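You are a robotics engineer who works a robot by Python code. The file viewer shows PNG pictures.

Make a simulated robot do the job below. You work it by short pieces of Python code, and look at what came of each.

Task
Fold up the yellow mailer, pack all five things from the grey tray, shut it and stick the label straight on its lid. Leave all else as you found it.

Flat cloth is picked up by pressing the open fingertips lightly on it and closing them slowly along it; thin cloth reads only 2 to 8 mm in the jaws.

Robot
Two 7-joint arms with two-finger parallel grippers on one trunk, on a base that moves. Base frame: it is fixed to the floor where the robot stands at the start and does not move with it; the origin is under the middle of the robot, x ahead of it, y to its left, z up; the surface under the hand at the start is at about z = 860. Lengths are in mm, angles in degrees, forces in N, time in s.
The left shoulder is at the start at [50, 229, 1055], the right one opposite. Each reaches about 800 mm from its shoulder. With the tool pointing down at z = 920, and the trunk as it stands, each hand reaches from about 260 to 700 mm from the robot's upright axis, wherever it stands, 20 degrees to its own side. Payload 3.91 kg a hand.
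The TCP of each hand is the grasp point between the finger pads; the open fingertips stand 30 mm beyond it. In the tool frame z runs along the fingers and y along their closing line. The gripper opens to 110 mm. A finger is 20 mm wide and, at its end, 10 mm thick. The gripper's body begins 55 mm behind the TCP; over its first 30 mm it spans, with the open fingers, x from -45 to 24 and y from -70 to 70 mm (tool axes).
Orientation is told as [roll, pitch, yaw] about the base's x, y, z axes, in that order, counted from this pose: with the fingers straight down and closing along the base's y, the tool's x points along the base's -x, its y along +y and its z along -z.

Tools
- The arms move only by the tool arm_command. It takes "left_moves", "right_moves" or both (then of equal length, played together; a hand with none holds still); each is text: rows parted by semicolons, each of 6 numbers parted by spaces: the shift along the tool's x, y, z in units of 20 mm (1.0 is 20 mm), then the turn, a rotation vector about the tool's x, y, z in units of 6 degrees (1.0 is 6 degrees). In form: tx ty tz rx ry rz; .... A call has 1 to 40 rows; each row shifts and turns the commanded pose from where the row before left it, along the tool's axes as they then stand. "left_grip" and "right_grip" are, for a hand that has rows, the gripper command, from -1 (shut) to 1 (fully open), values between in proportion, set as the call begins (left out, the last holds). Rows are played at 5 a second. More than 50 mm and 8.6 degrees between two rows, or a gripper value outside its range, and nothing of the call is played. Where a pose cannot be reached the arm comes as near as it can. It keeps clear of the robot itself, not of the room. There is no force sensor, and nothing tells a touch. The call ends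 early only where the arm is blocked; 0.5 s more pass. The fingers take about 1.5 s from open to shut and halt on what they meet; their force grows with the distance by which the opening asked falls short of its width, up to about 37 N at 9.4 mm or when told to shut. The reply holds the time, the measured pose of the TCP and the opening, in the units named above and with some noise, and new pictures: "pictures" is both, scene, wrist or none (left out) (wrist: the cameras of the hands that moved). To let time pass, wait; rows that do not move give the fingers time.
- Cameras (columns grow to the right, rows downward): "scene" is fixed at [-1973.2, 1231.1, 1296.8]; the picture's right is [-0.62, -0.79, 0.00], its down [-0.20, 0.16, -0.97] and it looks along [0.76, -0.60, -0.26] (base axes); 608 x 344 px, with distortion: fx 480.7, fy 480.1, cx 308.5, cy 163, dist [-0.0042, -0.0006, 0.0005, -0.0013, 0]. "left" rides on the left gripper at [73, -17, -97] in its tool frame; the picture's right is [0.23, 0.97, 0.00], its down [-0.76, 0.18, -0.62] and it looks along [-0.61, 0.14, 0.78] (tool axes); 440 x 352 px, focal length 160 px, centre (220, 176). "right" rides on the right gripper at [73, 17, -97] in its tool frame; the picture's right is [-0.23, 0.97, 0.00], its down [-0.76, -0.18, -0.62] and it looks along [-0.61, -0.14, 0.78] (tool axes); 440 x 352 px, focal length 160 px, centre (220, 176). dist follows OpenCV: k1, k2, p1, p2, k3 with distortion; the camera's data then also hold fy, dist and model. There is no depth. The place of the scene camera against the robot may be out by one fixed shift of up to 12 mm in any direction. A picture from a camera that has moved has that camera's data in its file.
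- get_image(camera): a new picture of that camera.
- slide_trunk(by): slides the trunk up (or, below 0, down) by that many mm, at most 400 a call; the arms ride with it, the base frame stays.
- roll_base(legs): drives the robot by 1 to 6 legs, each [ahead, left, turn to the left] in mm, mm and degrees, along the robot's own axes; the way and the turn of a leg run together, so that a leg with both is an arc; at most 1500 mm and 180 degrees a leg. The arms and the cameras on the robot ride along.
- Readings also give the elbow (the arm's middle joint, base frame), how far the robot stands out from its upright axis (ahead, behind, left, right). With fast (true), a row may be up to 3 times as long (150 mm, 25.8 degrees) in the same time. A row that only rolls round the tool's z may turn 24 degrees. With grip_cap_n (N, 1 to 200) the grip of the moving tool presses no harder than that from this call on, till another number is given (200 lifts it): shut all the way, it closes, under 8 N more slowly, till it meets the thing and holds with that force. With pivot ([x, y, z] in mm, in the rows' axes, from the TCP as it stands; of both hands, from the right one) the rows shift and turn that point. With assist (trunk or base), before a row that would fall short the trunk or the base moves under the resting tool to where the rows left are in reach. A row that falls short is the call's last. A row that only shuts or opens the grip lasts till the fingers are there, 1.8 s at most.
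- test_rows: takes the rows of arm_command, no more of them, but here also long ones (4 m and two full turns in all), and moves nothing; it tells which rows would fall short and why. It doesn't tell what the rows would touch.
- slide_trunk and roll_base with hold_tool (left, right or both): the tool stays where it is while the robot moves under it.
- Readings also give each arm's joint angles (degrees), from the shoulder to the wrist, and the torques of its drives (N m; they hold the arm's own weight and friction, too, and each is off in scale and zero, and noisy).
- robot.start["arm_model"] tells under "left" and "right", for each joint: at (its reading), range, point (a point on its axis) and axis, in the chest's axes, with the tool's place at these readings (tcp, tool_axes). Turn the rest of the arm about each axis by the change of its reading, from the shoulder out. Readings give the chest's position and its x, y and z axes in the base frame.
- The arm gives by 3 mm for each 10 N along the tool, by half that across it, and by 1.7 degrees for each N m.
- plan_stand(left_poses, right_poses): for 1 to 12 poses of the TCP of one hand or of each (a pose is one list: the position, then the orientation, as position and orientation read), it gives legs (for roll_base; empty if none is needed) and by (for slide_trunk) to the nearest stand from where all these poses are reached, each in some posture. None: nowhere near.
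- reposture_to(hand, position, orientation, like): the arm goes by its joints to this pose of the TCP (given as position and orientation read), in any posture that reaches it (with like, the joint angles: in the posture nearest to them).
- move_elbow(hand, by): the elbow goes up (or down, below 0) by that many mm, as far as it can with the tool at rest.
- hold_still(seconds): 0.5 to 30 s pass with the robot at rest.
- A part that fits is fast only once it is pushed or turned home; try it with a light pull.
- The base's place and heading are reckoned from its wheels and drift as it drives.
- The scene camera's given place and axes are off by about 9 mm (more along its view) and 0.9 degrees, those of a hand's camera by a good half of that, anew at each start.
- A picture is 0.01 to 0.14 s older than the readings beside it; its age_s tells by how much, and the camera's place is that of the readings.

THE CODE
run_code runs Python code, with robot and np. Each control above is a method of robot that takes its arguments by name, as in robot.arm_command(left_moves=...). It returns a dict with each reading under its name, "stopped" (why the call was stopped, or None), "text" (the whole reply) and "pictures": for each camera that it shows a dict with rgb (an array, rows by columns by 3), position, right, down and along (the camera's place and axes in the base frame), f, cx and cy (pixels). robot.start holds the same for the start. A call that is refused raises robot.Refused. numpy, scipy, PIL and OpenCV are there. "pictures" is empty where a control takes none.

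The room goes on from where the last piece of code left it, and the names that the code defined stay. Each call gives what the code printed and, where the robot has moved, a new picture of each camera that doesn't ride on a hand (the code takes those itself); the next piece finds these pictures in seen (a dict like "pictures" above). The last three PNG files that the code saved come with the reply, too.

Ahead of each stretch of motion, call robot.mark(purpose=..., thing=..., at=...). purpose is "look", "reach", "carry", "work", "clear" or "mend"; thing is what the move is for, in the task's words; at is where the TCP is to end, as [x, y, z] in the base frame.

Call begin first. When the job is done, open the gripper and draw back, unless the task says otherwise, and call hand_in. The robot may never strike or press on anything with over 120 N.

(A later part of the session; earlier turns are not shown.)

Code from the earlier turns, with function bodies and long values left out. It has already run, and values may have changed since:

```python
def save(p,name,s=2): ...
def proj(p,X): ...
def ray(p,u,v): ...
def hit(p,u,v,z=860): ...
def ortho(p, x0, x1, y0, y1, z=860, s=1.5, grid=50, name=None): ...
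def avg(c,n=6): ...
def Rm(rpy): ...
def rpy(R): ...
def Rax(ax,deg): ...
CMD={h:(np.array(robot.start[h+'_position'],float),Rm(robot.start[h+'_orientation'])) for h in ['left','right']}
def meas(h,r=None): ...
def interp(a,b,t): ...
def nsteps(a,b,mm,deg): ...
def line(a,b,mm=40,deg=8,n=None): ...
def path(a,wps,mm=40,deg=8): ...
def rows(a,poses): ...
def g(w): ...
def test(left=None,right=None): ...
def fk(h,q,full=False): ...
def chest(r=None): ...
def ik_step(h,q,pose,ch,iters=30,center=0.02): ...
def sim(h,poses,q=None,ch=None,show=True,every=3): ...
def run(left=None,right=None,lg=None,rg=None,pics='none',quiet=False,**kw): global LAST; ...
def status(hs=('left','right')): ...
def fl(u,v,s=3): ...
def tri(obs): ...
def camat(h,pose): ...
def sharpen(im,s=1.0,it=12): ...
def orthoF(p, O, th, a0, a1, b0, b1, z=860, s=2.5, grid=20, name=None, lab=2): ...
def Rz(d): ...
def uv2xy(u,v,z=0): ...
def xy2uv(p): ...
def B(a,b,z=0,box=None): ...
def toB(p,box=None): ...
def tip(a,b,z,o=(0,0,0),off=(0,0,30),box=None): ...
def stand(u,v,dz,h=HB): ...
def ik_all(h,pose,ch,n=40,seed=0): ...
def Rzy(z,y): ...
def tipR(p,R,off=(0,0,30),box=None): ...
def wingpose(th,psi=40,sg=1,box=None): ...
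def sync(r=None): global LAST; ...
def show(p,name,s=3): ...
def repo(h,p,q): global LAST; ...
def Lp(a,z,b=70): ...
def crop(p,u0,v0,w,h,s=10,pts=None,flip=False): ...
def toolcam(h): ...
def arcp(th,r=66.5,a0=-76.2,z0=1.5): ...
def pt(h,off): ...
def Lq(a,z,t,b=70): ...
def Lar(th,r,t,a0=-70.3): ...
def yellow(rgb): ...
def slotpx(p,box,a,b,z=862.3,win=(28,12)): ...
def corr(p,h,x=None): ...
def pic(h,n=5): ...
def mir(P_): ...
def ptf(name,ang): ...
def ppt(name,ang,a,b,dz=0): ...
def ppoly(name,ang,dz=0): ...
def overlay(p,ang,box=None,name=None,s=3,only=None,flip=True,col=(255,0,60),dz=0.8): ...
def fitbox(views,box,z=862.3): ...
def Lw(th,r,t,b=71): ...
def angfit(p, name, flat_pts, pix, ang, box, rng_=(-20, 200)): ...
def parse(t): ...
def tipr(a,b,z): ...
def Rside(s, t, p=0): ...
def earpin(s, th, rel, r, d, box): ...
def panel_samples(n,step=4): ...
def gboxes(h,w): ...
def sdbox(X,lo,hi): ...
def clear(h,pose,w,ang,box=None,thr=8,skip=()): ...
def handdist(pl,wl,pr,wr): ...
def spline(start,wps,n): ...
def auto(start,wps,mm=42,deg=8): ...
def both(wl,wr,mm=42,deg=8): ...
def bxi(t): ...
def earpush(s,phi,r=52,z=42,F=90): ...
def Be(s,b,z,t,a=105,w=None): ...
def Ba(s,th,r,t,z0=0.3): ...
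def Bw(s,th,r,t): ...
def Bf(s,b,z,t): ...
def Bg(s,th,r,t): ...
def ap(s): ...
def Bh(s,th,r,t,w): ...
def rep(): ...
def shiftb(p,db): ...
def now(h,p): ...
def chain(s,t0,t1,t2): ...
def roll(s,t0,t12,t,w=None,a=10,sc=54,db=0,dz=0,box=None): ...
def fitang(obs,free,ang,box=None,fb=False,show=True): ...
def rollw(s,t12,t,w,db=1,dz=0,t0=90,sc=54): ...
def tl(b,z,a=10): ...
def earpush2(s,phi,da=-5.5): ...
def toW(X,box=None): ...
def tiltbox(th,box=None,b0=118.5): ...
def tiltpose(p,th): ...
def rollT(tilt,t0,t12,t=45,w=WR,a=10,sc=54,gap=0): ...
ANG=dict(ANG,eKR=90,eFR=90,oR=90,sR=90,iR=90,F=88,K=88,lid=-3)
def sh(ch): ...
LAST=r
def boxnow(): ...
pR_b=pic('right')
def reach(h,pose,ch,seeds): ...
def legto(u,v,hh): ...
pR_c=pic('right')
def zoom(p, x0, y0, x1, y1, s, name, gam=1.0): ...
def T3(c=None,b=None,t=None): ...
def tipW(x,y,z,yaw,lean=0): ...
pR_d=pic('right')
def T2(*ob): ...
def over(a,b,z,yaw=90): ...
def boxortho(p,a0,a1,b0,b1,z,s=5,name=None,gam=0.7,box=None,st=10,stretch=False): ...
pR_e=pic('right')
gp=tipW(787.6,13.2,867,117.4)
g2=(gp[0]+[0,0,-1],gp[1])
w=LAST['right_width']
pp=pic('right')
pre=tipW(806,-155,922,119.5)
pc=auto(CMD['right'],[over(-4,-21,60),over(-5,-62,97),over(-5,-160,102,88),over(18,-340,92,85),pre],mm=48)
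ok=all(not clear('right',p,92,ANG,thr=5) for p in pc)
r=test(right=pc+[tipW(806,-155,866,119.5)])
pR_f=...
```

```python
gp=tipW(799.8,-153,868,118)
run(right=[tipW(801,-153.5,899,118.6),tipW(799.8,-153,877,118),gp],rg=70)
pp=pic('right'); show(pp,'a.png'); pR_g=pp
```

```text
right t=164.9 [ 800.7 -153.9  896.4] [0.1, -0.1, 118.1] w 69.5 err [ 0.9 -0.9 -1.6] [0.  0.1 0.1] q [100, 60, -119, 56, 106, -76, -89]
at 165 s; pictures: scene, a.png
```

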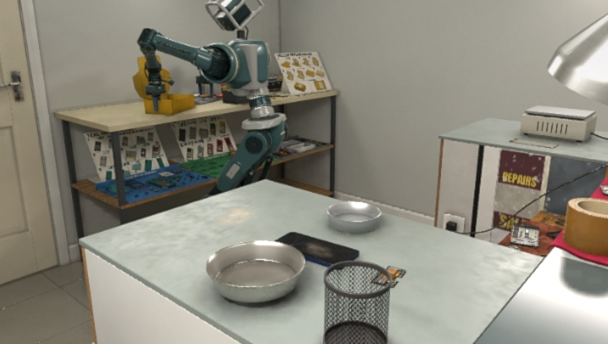

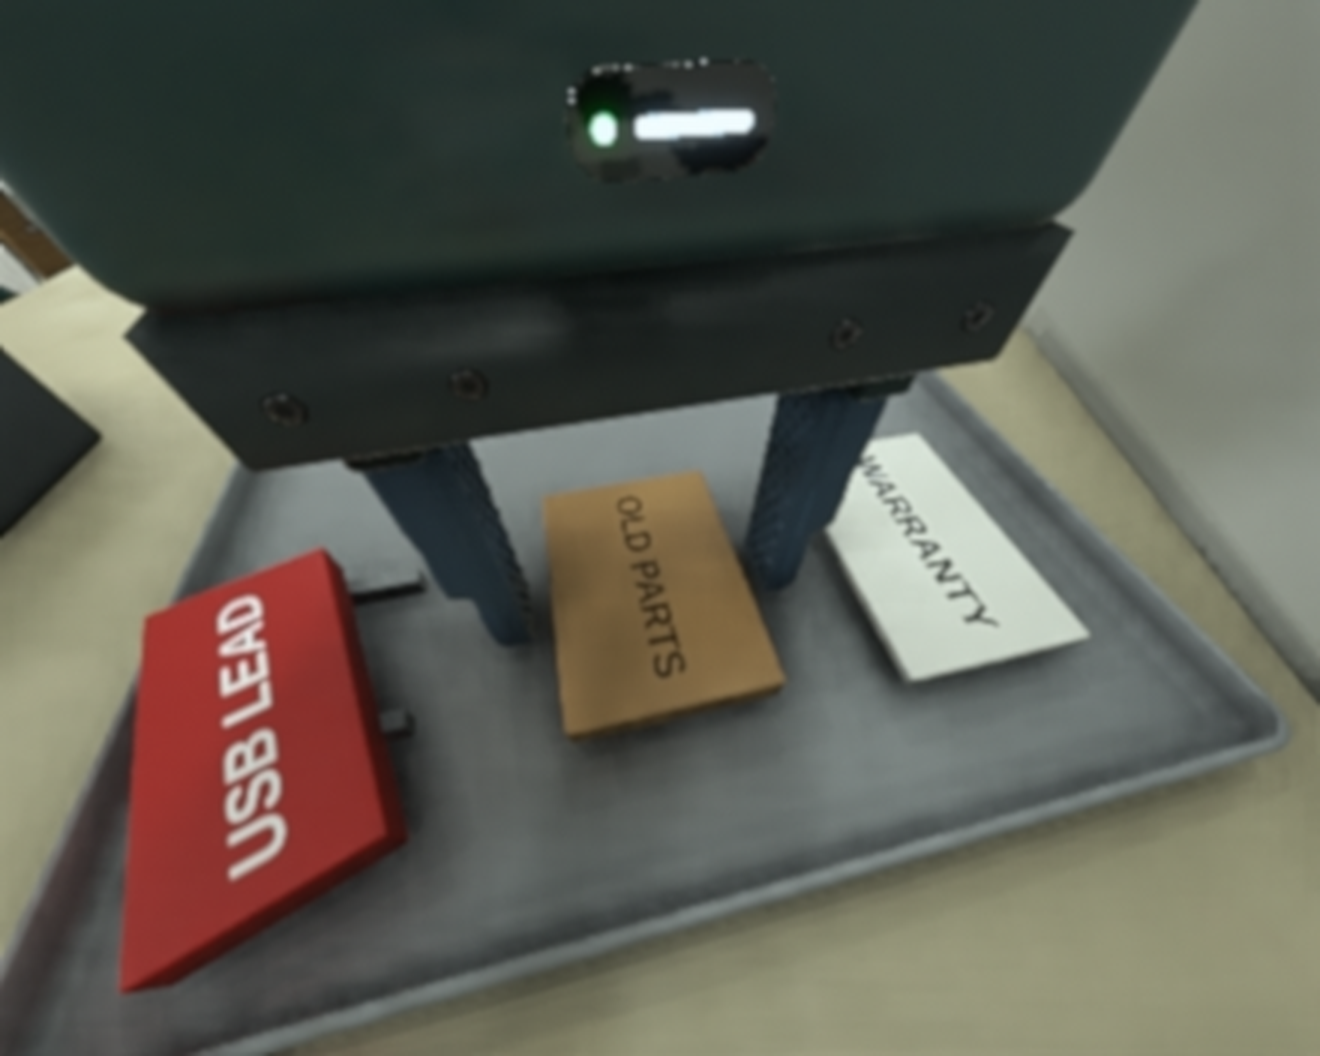

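```python
run(right=[gp,gp],rg=0,grip_cap_n=12)
w=LAST['right_width']
if 49<w<58:
    wp=[(gp[0]+[0,0,32],gp[1]),over(25,-400,82,83),over(2,-230,98,86),over(-5,-130,100,88),over(-4,-42,94),over(-3.5,-20,70),over(-3.2,-18,38)]
    pc=auto(CMD['right'],wp,mm=48)
    if all(not clear('right',p,54,ANG,thr=5) for p in pc):
        robot.mark(purpose='carry',thing='old parts packet (into the yellow mailer)',at=over(-3,-18,15)[0].tolist())
        run(right=pc+[over(-3,-18,22),over(-3,-18,15)])
pp=pic('right'); show(pp,'a.png'); print(pt('right',(0,0,30)))
for k,f_,g_ in (('red_fl',(397,613),(324,548)),('red_nl',(277,668),(146,617)),('red_nr',(298,920),(122,991)),('red_fr',(458,827),(388,838)),('w_nr',(824,727),(912,680)),('w_fr',(964,694),(1090,634)),('w_fl',(863,521),(918,433)),('b_nl',(558,573),(544,497)),('b_fr',(732,725),(783,682)),('b_nr',(574,760),(566,735))):
    print(k,*T2((pR_f,f_),(pR_g,g_)))
print(T2((pR_f,(397,613)),(pR_g,(324,548)),(pR_c,(1287,585))))
print(T2((pR_f,(824,727)),(pR_g,(912,680)),(pR_c,(1190,407))),T2((pR_f,(964,694)),(pR_g,(1090,634)),(pR_c,(1138,363))),T2((pR_f,(749,537)),(pR_d,(1135,924)),(pR_c,(1072,416))),T2((pR_g,(918,433)),(pR_e,(922,1006)),(pR_d,(1286,878))))
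```

```text
right t=166.4 [ 800.7 -153.8  896.4] [0.1, -0.1, 118.1] w 53.0 err [ 0.9 -0.8 -1.6] [0.  0.1 0.1] q [100, 60, -119, 56, 106, -76, -89]
right t=170.2 [489.6 197.1 909.2] [-0.1, 0.1, 126.7] w 53.1 err [-1.4 -1.4  4.2] [-0.  -0.1  0.1] q [104, 22, -115, 94, 102, -70, -23]
[ -4.89805738 -18.35500734  19.20009139]
red_fl [ 700.5 -168.4  872.3] [[-0.3, 0.2], [0.5, -0.3]]
red_nl [ 675.1 -202.6  877.6] [[-0.2, 0.2], [0.3, -0.3]]
red_nr [ 734.7 -261.5  875. ] [[0.1, -0.7], [-0.2, 1.1]]
red_fr [ 763.2 -229.3  867.4] [[0.1, -0.8], [-0.2, 1.1]]
w_nr [ 871.1 -170.   881.2] [[-0.3, -0.5], [0.4, 0.7]]
w_fr [ 919.9 -142.   875. ] [[-0.2, -0.3], [0.3, 0.4]]
w_fl [883.3 -65.7 872.9] [[0.2, 0.2], [-0.3, -0.2]]
b_nl [ 758.7 -133.   874.6] [[-1.1, 0.1], [1.4, -0.1]]
b_fr [ 841.8 -177.3  879.5] [[-0.4, -0.6], [0.6, 0.8]]
b_nr [ 787.8 -196.1  848.9] [[-0.8, 0.2], [1.1, -0.3]]
(array([ 707.6, -171.4,  880.2]), [[-1.1, -0.2], [0.9, 0.6], [-0.4, -0.3]])
(array([ 873.8, -166.2,  873.6]), [[-1.3, 0.2], [0.9, 0.6], [-0.3, -0.4]]) (array([ 921.6, -140.3,  873.8]), [[-1.2, 0.3], [-0.4, 1.1], [-0.1, -0.8]]) (array([833.6, -89.4, 871.1]), [[-0.0, -0.4], [0.0, 1.3], [-0.3, -0.1]]) (array([882.6, -64.6, 871.4]), [[1.0, -0.4], [-0.9, -0.7], [-0.6, 0.5]])
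at 170 s; pictures: scene, a.png
```

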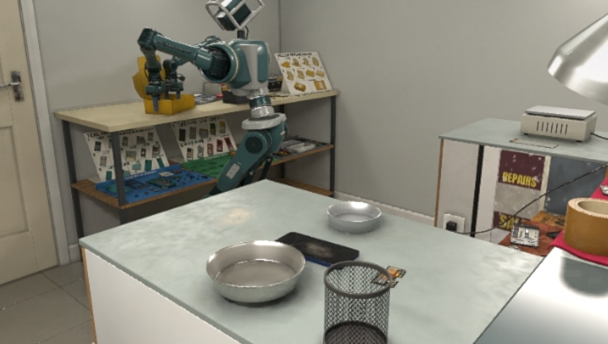

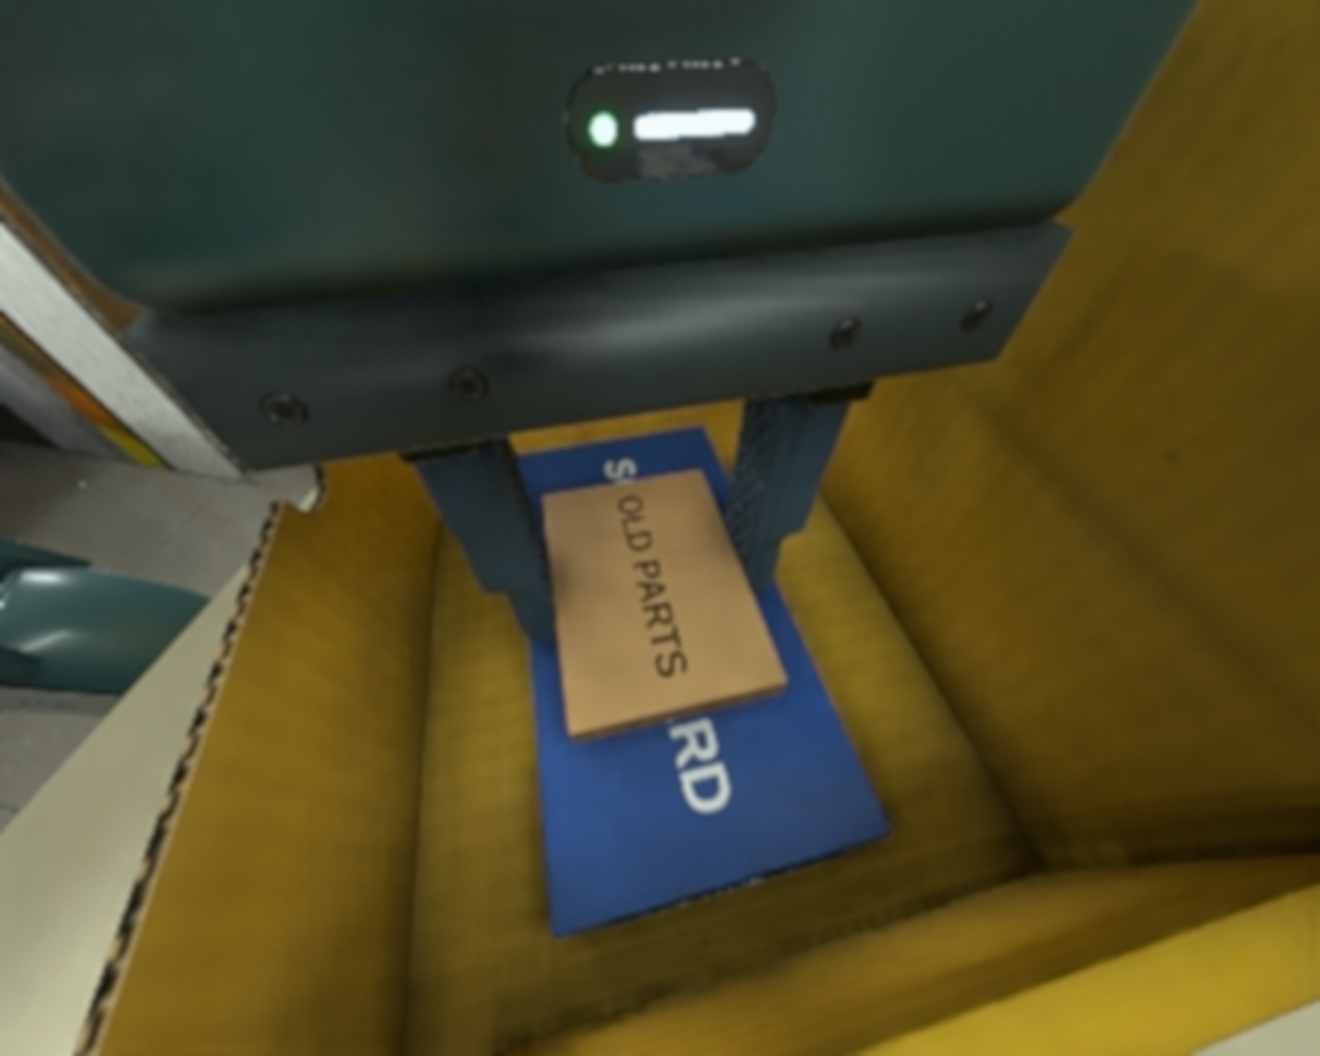

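```python
for z in (872,875,878,881):
    a,b,c=[hit(pp,*fl(*q),z) for q in ((555,936),(890,831),(703,427))]; print(z,np.linalg.norm(a-b).round(1),np.linalg.norm(c-b).round(1),toB(a).round(1),toB(b).round(1),toB(c).round(1))
print(LAST['right_joint torques'],LAST['chest position'])
# red box: top corners in several views
for z in (876,880,884,888):
    C=np.array([hit(pR_g,*fl(*q),z) for q in ((324,548),(146,617),(122,991),(388,838))]); D=np.array([hit(pR_f,*fl(*q),z) for q in ((397,613),(277,668),(298,920),(458,827))])
    print(z,C[:,:2].round(1).tolist(),np.linalg.norm(C-np.roll(C,1,0),axis=1).round(1),D[:,:2].round(1).tolist())
    print('   b',hit(pR_b,*fl(1224,424),z).round(1),hit(pR_b,*fl(1303,457),z).round(1),hit(pR_b,*fl(1252,374),z).round(1),'c',hit(pR_c,*fl(1287,585),z).round(1))
_=zoom(pR_g,0,480,520,1056,2,'a.png',0.7)
```

```text
872 78.5 150.7 [-41.9 -93.   12. ] [ 36.7 -92.2  12. ] [35.8 58.5 12. ]
875 76.8 147.3 [-41.3 -93.   15. ] [ 35.4 -92.2  15. ] [34.6 55.1 15. ]
878 75.0 143.9 [-40.8 -93.1  18. ] [ 34.2 -92.3  18. ] [33.4 51.6 18. ]
881 73.2 140.5 [-40.3 -93.1  21. ] [ 32.9 -92.4  21. ] [32.1 48.2 21. ]
[10.03, -1.04, 4.27, -1.78, -0.16, 0.51, -0.08] [69.3, -17.2, 1135.1]
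876 [[704.5, -169.7], [673.0, -202.0], [735.8, -261.6], [767.7, -229.7]] [87.1 45.  86.6 45.1] [[703.0, -170.1], [673.6, -202.6], [735.0, -261.0], [766.3, -228.9]]
   b [ 715.9 -175.9  876. ] [ 684.5 -204.8  876. ] [ 779.5 -236.8  876. ] c [ 713.1 -175.8  876. ]
880 [[708.6, -171.7], [678.3, -202.9], [738.9, -260.4], [769.7, -229.6]] [84.1 43.5 83.6 43.5] [[706.0, -171.5], [677.3, -203.3], [737.3, -260.3], [767.8, -228.9]]
   b [ 710.5 -169.1  880. ] [ 679.7 -197.4  880. ] [ 773.  -228.8  880. ] c [ 708.3 -171.3  880. ]
884 [[712.8, -173.7], [683.5, -203.7], [742.0, -259.2], [771.6, -229.5]] [81.1 42.  80.6 42. ] [[709.0, -172.9], [681.0, -203.9], [739.6, -259.6], [769.3, -229.0]]
   b [ 705.2 -162.2  884. ] [ 675. -190.  884.] [ 766.4 -220.8  884. ] c [ 703.6 -166.7  884. ]
888 [[716.9, -175.6], [688.7, -204.6], [745.0, -258.0], [773.6, -229.4]] [78.1 40.4 77.6 40.5] [[712.1, -174.3], [684.7, -204.6], [741.8, -258.9], [770.9, -229.0]]
   b [ 699.8 -155.3  888. ] [ 670.2 -182.5  888. ] [ 759.9 -212.8  888. ] c [ 698.9 -162.2  888. ]
at 170 s; pictures: a.png
```

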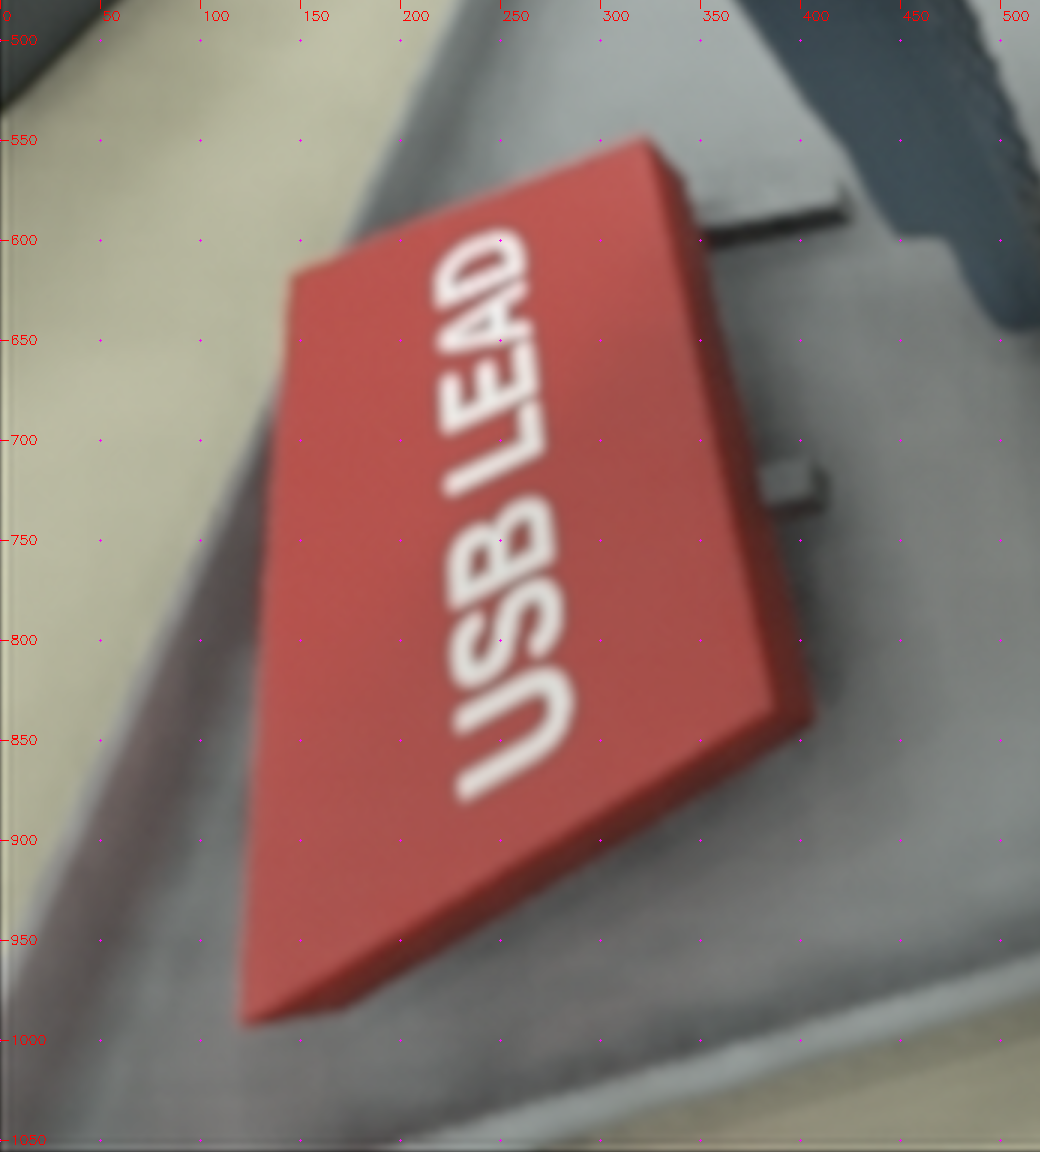

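```python
run(right=[over(-3,-18,12.5)]); print(pt('right',(0,0,30)))
robot.mark(purpose='clear',thing='old parts packet',at=over(-3,-18,13)[0].tolist())
run(right=[over(-3,-18,13)],rg=68,grip_cap_n=200,quiet=True)
pp=pic('right'); show(pp,'b.png')
pre=tipW(722,-213,915,136.5)
pc=auto(CMD['right'],[over(-4,-21,60),over(-5,-62,95),over(-8,-160,100,91),over(-40,-380,88,97),pre],mm=48)
ok=all(not clear('right',p,68,ANG,thr=5) for p in pc); r=test(right=pc+[tipW(722,-213,874,136.5)])
if ok and 'every row' in r['text']:
    robot.mark(purpose='reach',thing='USB lead box',at=tipW(723,-216,874,136.5)[0].tolist())
    run(right=pc)
    pR_h=pic('right'); show(pR_h,'a.png'); _=ortho(pR_h,630,830,-310,-120,z=880,s=5,grid=20,name='o.png')
```

```text
right t=170.6 [489.7 197.2 909.2] [-0.1, 0.1, 126.7] w 53.1 err [-1.3 -1.3  6.7] [-0.  -0.1  0.1] q [104, 22, -115, 94, 102, -70, -23]
[ -4.75815315 -18.33434808  19.20009139]
every row is in reach
right t=174.5 [ 723.5 -213.5  943.3] [0.0, -0.2, 136.8] w 68.0 err [ 1.5 -0.5 -1.7] [0.1 0.1 0.3] q [116, 81, -120, 84, 94, -86, -99]
at 175 s; pictures: scene, b.png, a.png, o.png
```

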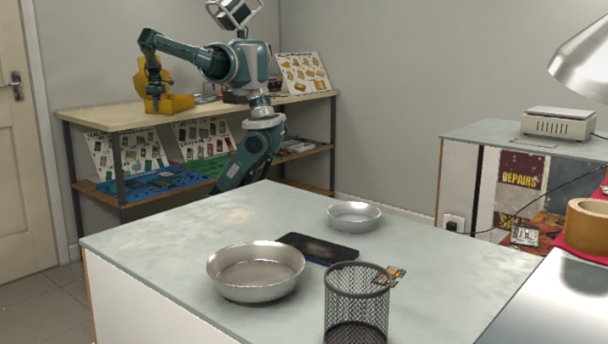

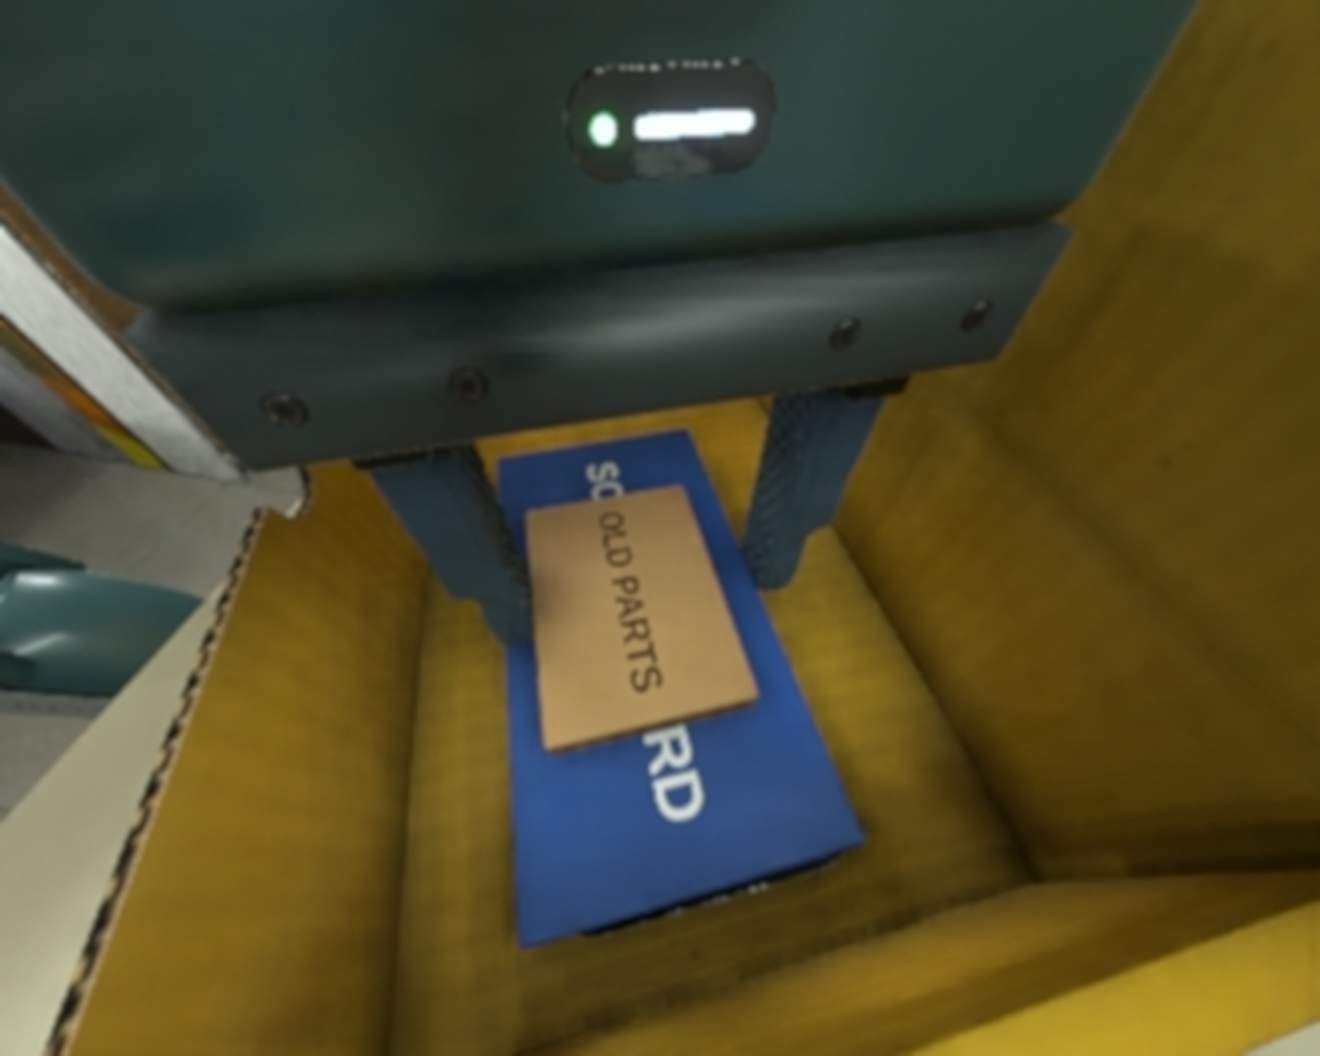

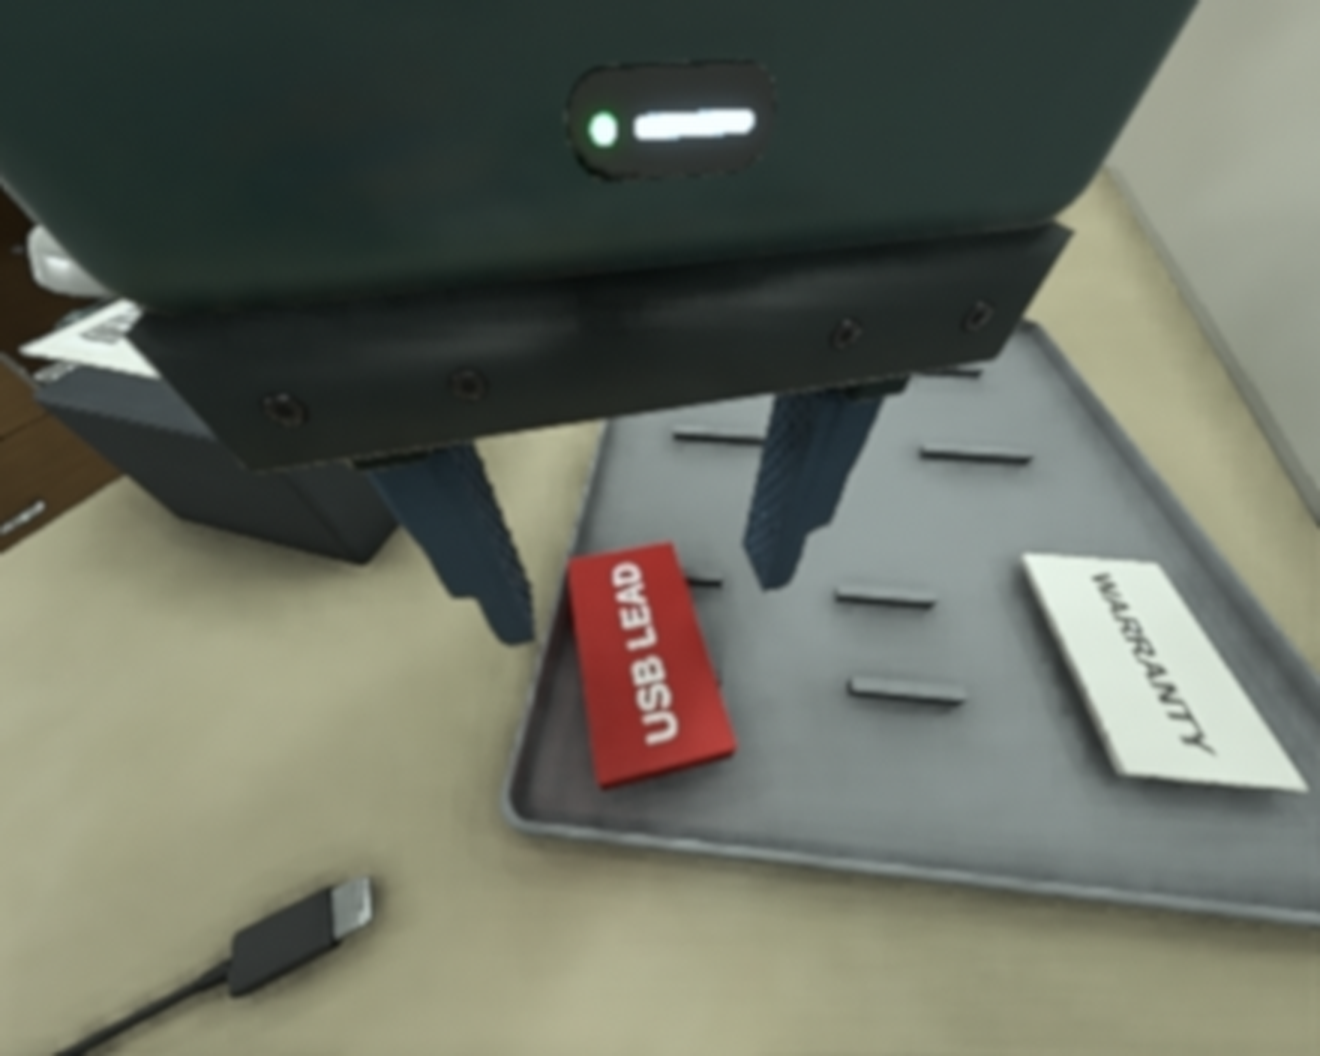

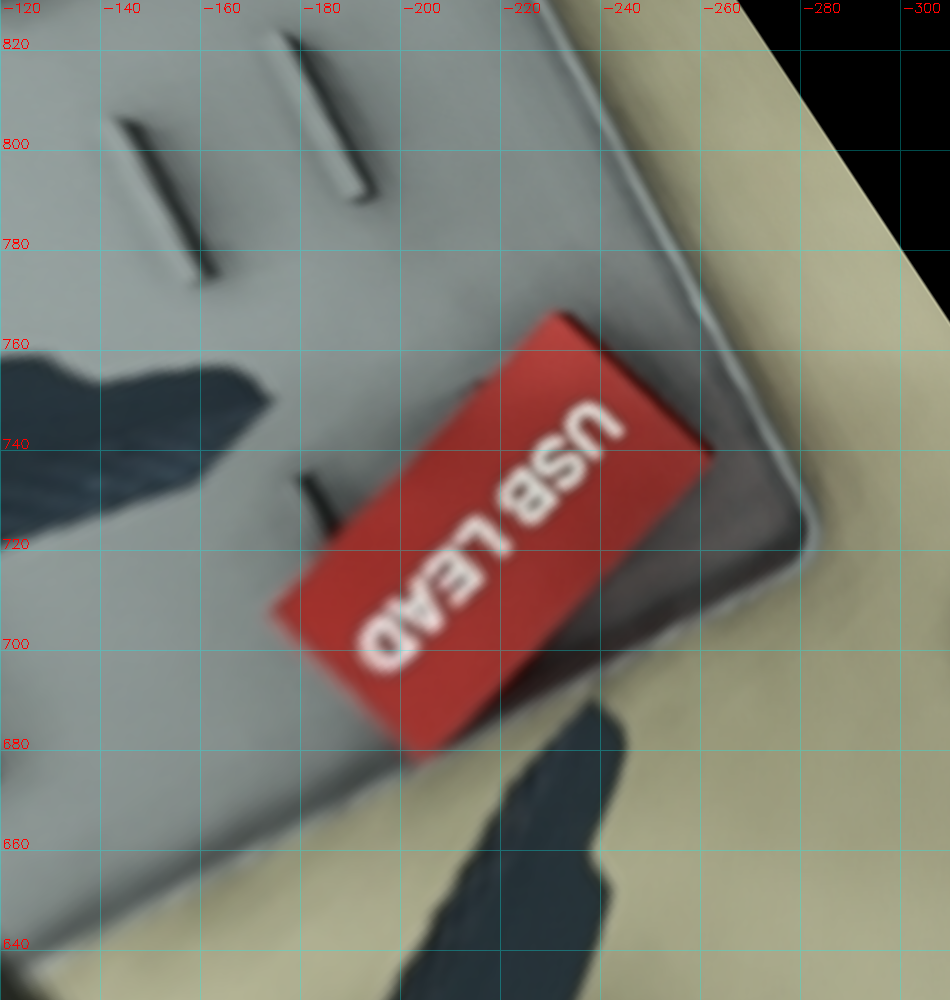

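```python
for k,f_,g_,h_ in (('red_fl',(397,613),(324,548),(670,542)),('red_nl',(277,668),(146,617),(568,558)),('red_nr',(298,920),(122,991),(601,785)),('red_fr',(458,827),(386,836),(734,747)),('w_nr',(824,727),(912,680),(1120,772)),('w_fr',(964,694),(1090,634),(1308,790)),('w_fl',(863,521),(918,433),(1158,562))):
    print(k,*T2((pR_f,f_),(pR_g,g_),(pR_h,h_)))
# rim: bright line of the right rim and near rim in two views
def rimline(p,pts,z): 
    X=np.array([hit(p,*fl(*q),z)[:2] for q in pts]); return X
for z in (868,871,874,877,880):
    n=np.array([0.889,0.457]); m=np.array([-0.458,0.889])
    print(z,'near',(rimline(pR_h,[(513,770),(540,660),(590,480)],z)@n).round(1),(rimline(pR_f,[(205,950),(250,780),(315,560)],z)@n).round(1),(rimline(pR_c,[(950,697),(1100,687),(1300,672)],z)@n).round(1))
_=zoom(pR_h,440,480,800,880,2.8,'a.png',0.7); _=zoom(pR_f,150,520,510,1030,2.2,'b.png',0.7)
```

```text
red_fl [ 704.8 -170.6  876.5] [[-0.8, -0.5], [0.7, -0.5], [0.1, 0.9]]
red_nl [ 675.4 -202.7  877.9] [[-0.2, 0.2], [0.4, -0.3], [0.0, 0.0]]
red_nr [ 737.8 -261.   878.9] [[-0.6, -1.3], [0.9, -0.5], [0.1, 1.4]]
red_fr [ 766.5 -229.3  875.5] [[-0.2, -0.7], [0.2, 0.5], [0.1, 0.4]]
w_nr [ 874.8 -164.8  868.3] [[-1.0, -0.3], [2.4, -0.6], [-1.1, 0.5]]
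w_fr [ 923.  -139.3  869.6] [[-0.6, -0.5], [1.5, -0.5], [-0.9, 0.8]]
w_fl [884.6 -60.9 868.4] [[0.2, 0.5], [0.4, -0.6], [-0.8, -0.1]]
868 near [506.1 505.  504.9] [505.3 503.2 501.9] [509.2 509.7 511.2]
871 near [507.1 505.9 505.8] [507.4 505.4 504.1] [508.3 508.8 510.2]
874 near [508.  506.8 506.8] [509.6 507.6 506.3] [507.3 507.8 509.2]
877 near [508.9 507.8 507.7] [511.7 509.8 508.6] [506.4 506.9 508.3]
880 near [509.8 508.7 508.6] [513.9 511.9 510.8] [505.4 505.9 507.3]
at 175 s; pictures: a.png, b.png
```

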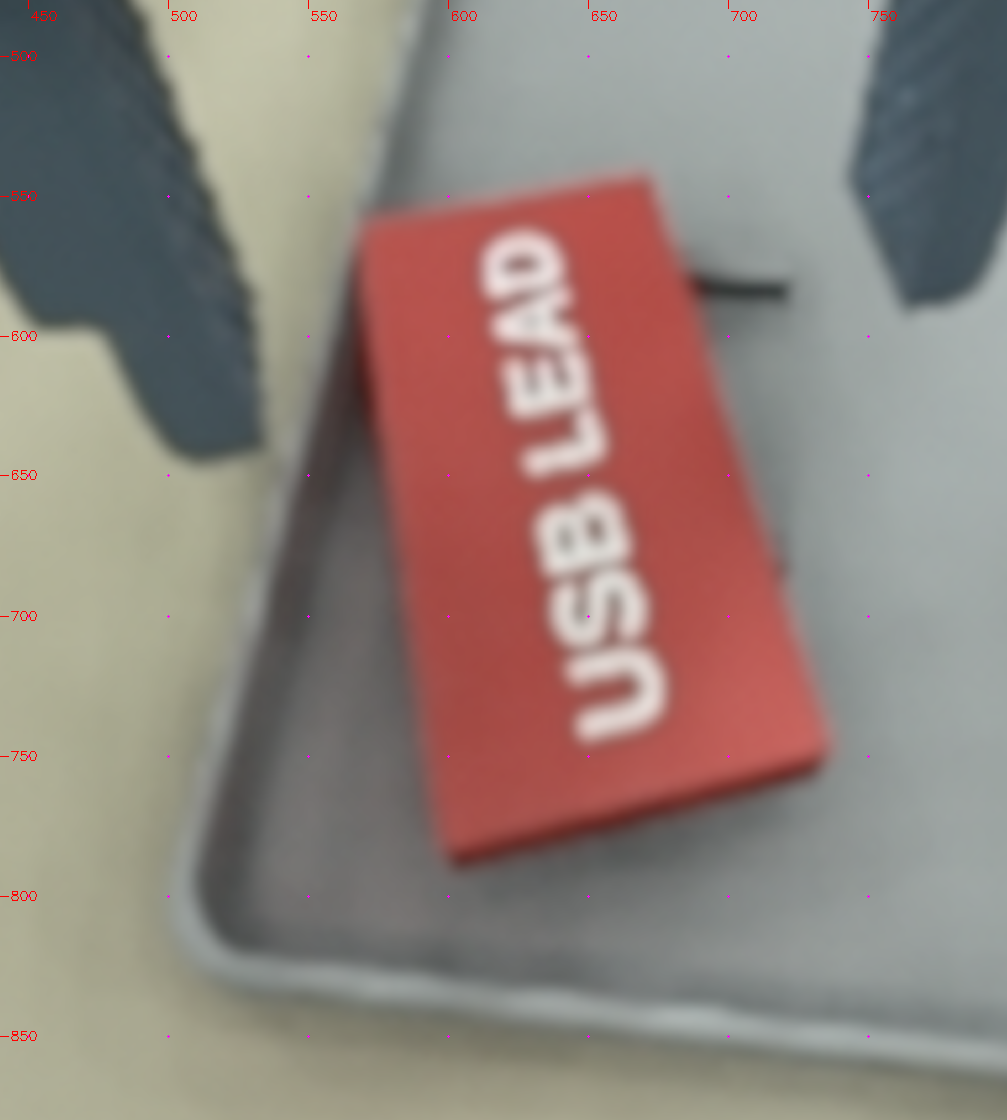

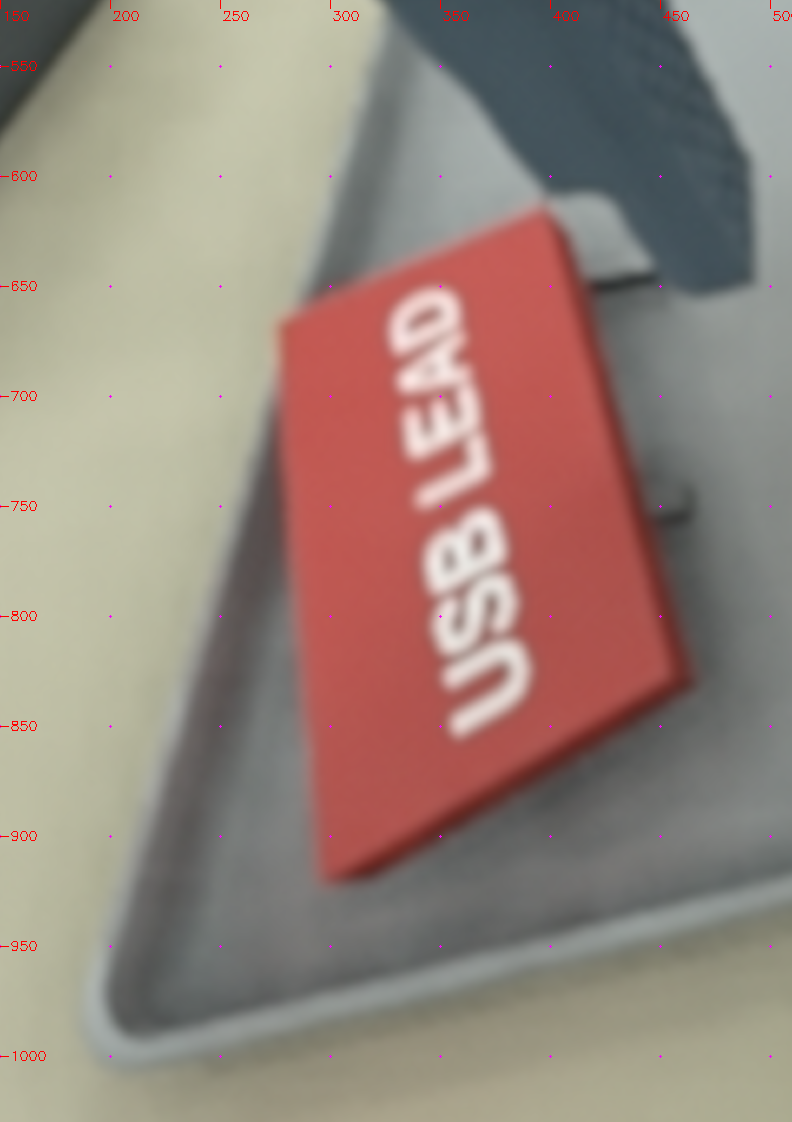

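```python
gp=tipW(737.4,-229.6,873,136)
run(right=[tipW(733,-225,897,136.2),tipW(737.4,-229.6,884,136),tipW(737.4,-229.6,877,136),gp],rg=54)
pp=pic('right'); show(pp,'a.png'); pR_i=pp
```

```text
right t=175.7 [ 738.6 -230.5  901.9] [0.0, 0.1, 136.1] w 54.0 err [ 1.2 -0.9 -1.1] [-0.1 -0.1  0.1] q [110, 80, -122, 78, 96, -78, -103]
at 176 s; pictures: scene, a.png
```

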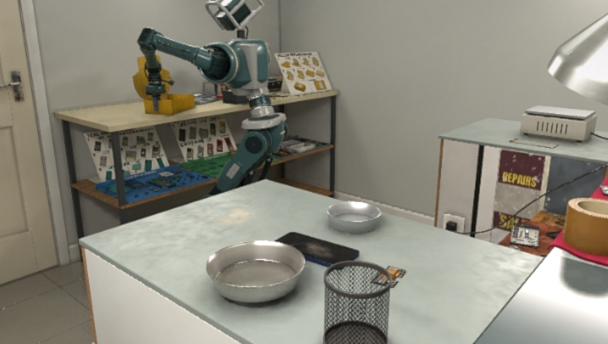

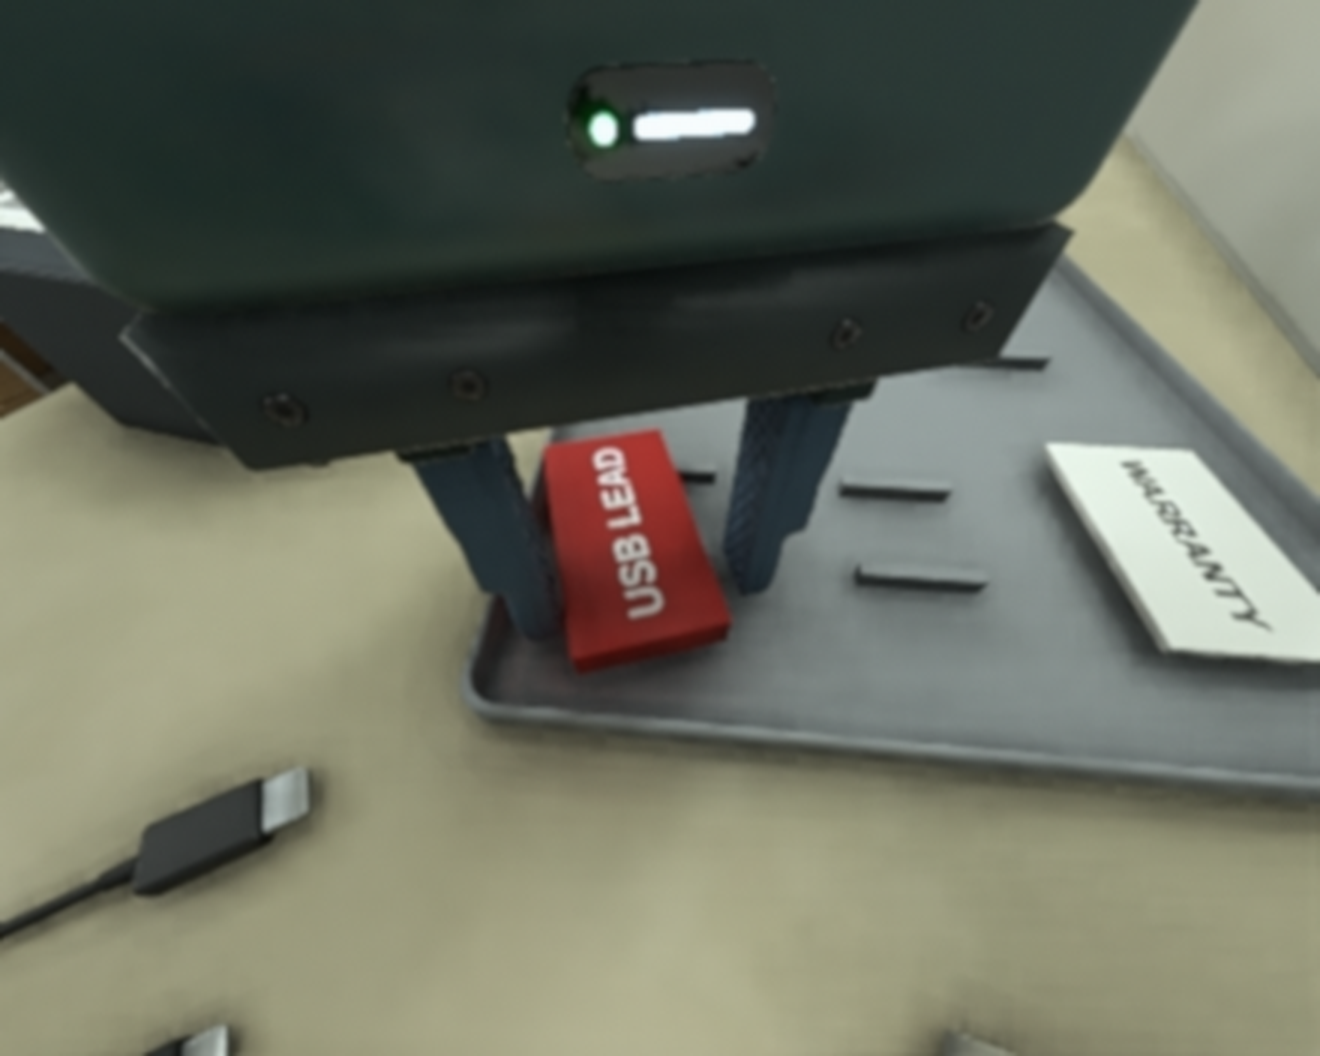

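```python
run(right=[gp,gp],rg=0,grip_cap_n=14)
w=LAST['right_width']
if 39<w<49:
    wp=[(gp[0]+[0,0,32],gp[1]),over(-45,-420,84,97),over(-18,-250,98,93),over(-11,-150,100,91),over(-10,-62,95),over(-10,-40,74),over(-9.5,-38,48)]
    pc=auto(CMD['right'],wp,mm=48)
    if all(not clear('right',p,44,ANG,thr=5) for p in pc):
        robot.mark(purpose='carry',thing='USB lead box (into the yellow mailer)',at=over(-9,-38,30)[0].tolist())
        run(right=pc+[over(-9,-38,36),over(-9,-38,31)])
pp=pic('right'); show(pp,'a.png'); print(pt('right',(0,0,30)))
pL=pic('left'); show(pL,'l.png')
```

```text
right t=177.4 [ 738.3 -230.6  902.1] [-0.1, 0.1, 136.2] w 43.3 err [ 0.9 -1.  -0.9] [ 0.  -0.1  0.2] q [110, 80, -122, 78, 96, -78, -103]
right t=181.2 [496.9 177.8 920.2] [0.0, 0.1, 127.0] w 43.4 err [-1.2 -1.1 -0.8] [-0.1 -0.1  0.4] q [104, 27, -112, 98, 100, -73, -24]
[-10.59671552 -38.20191646  30.20004569]
at 181 s; pictures: scene, a.png, l.png
```

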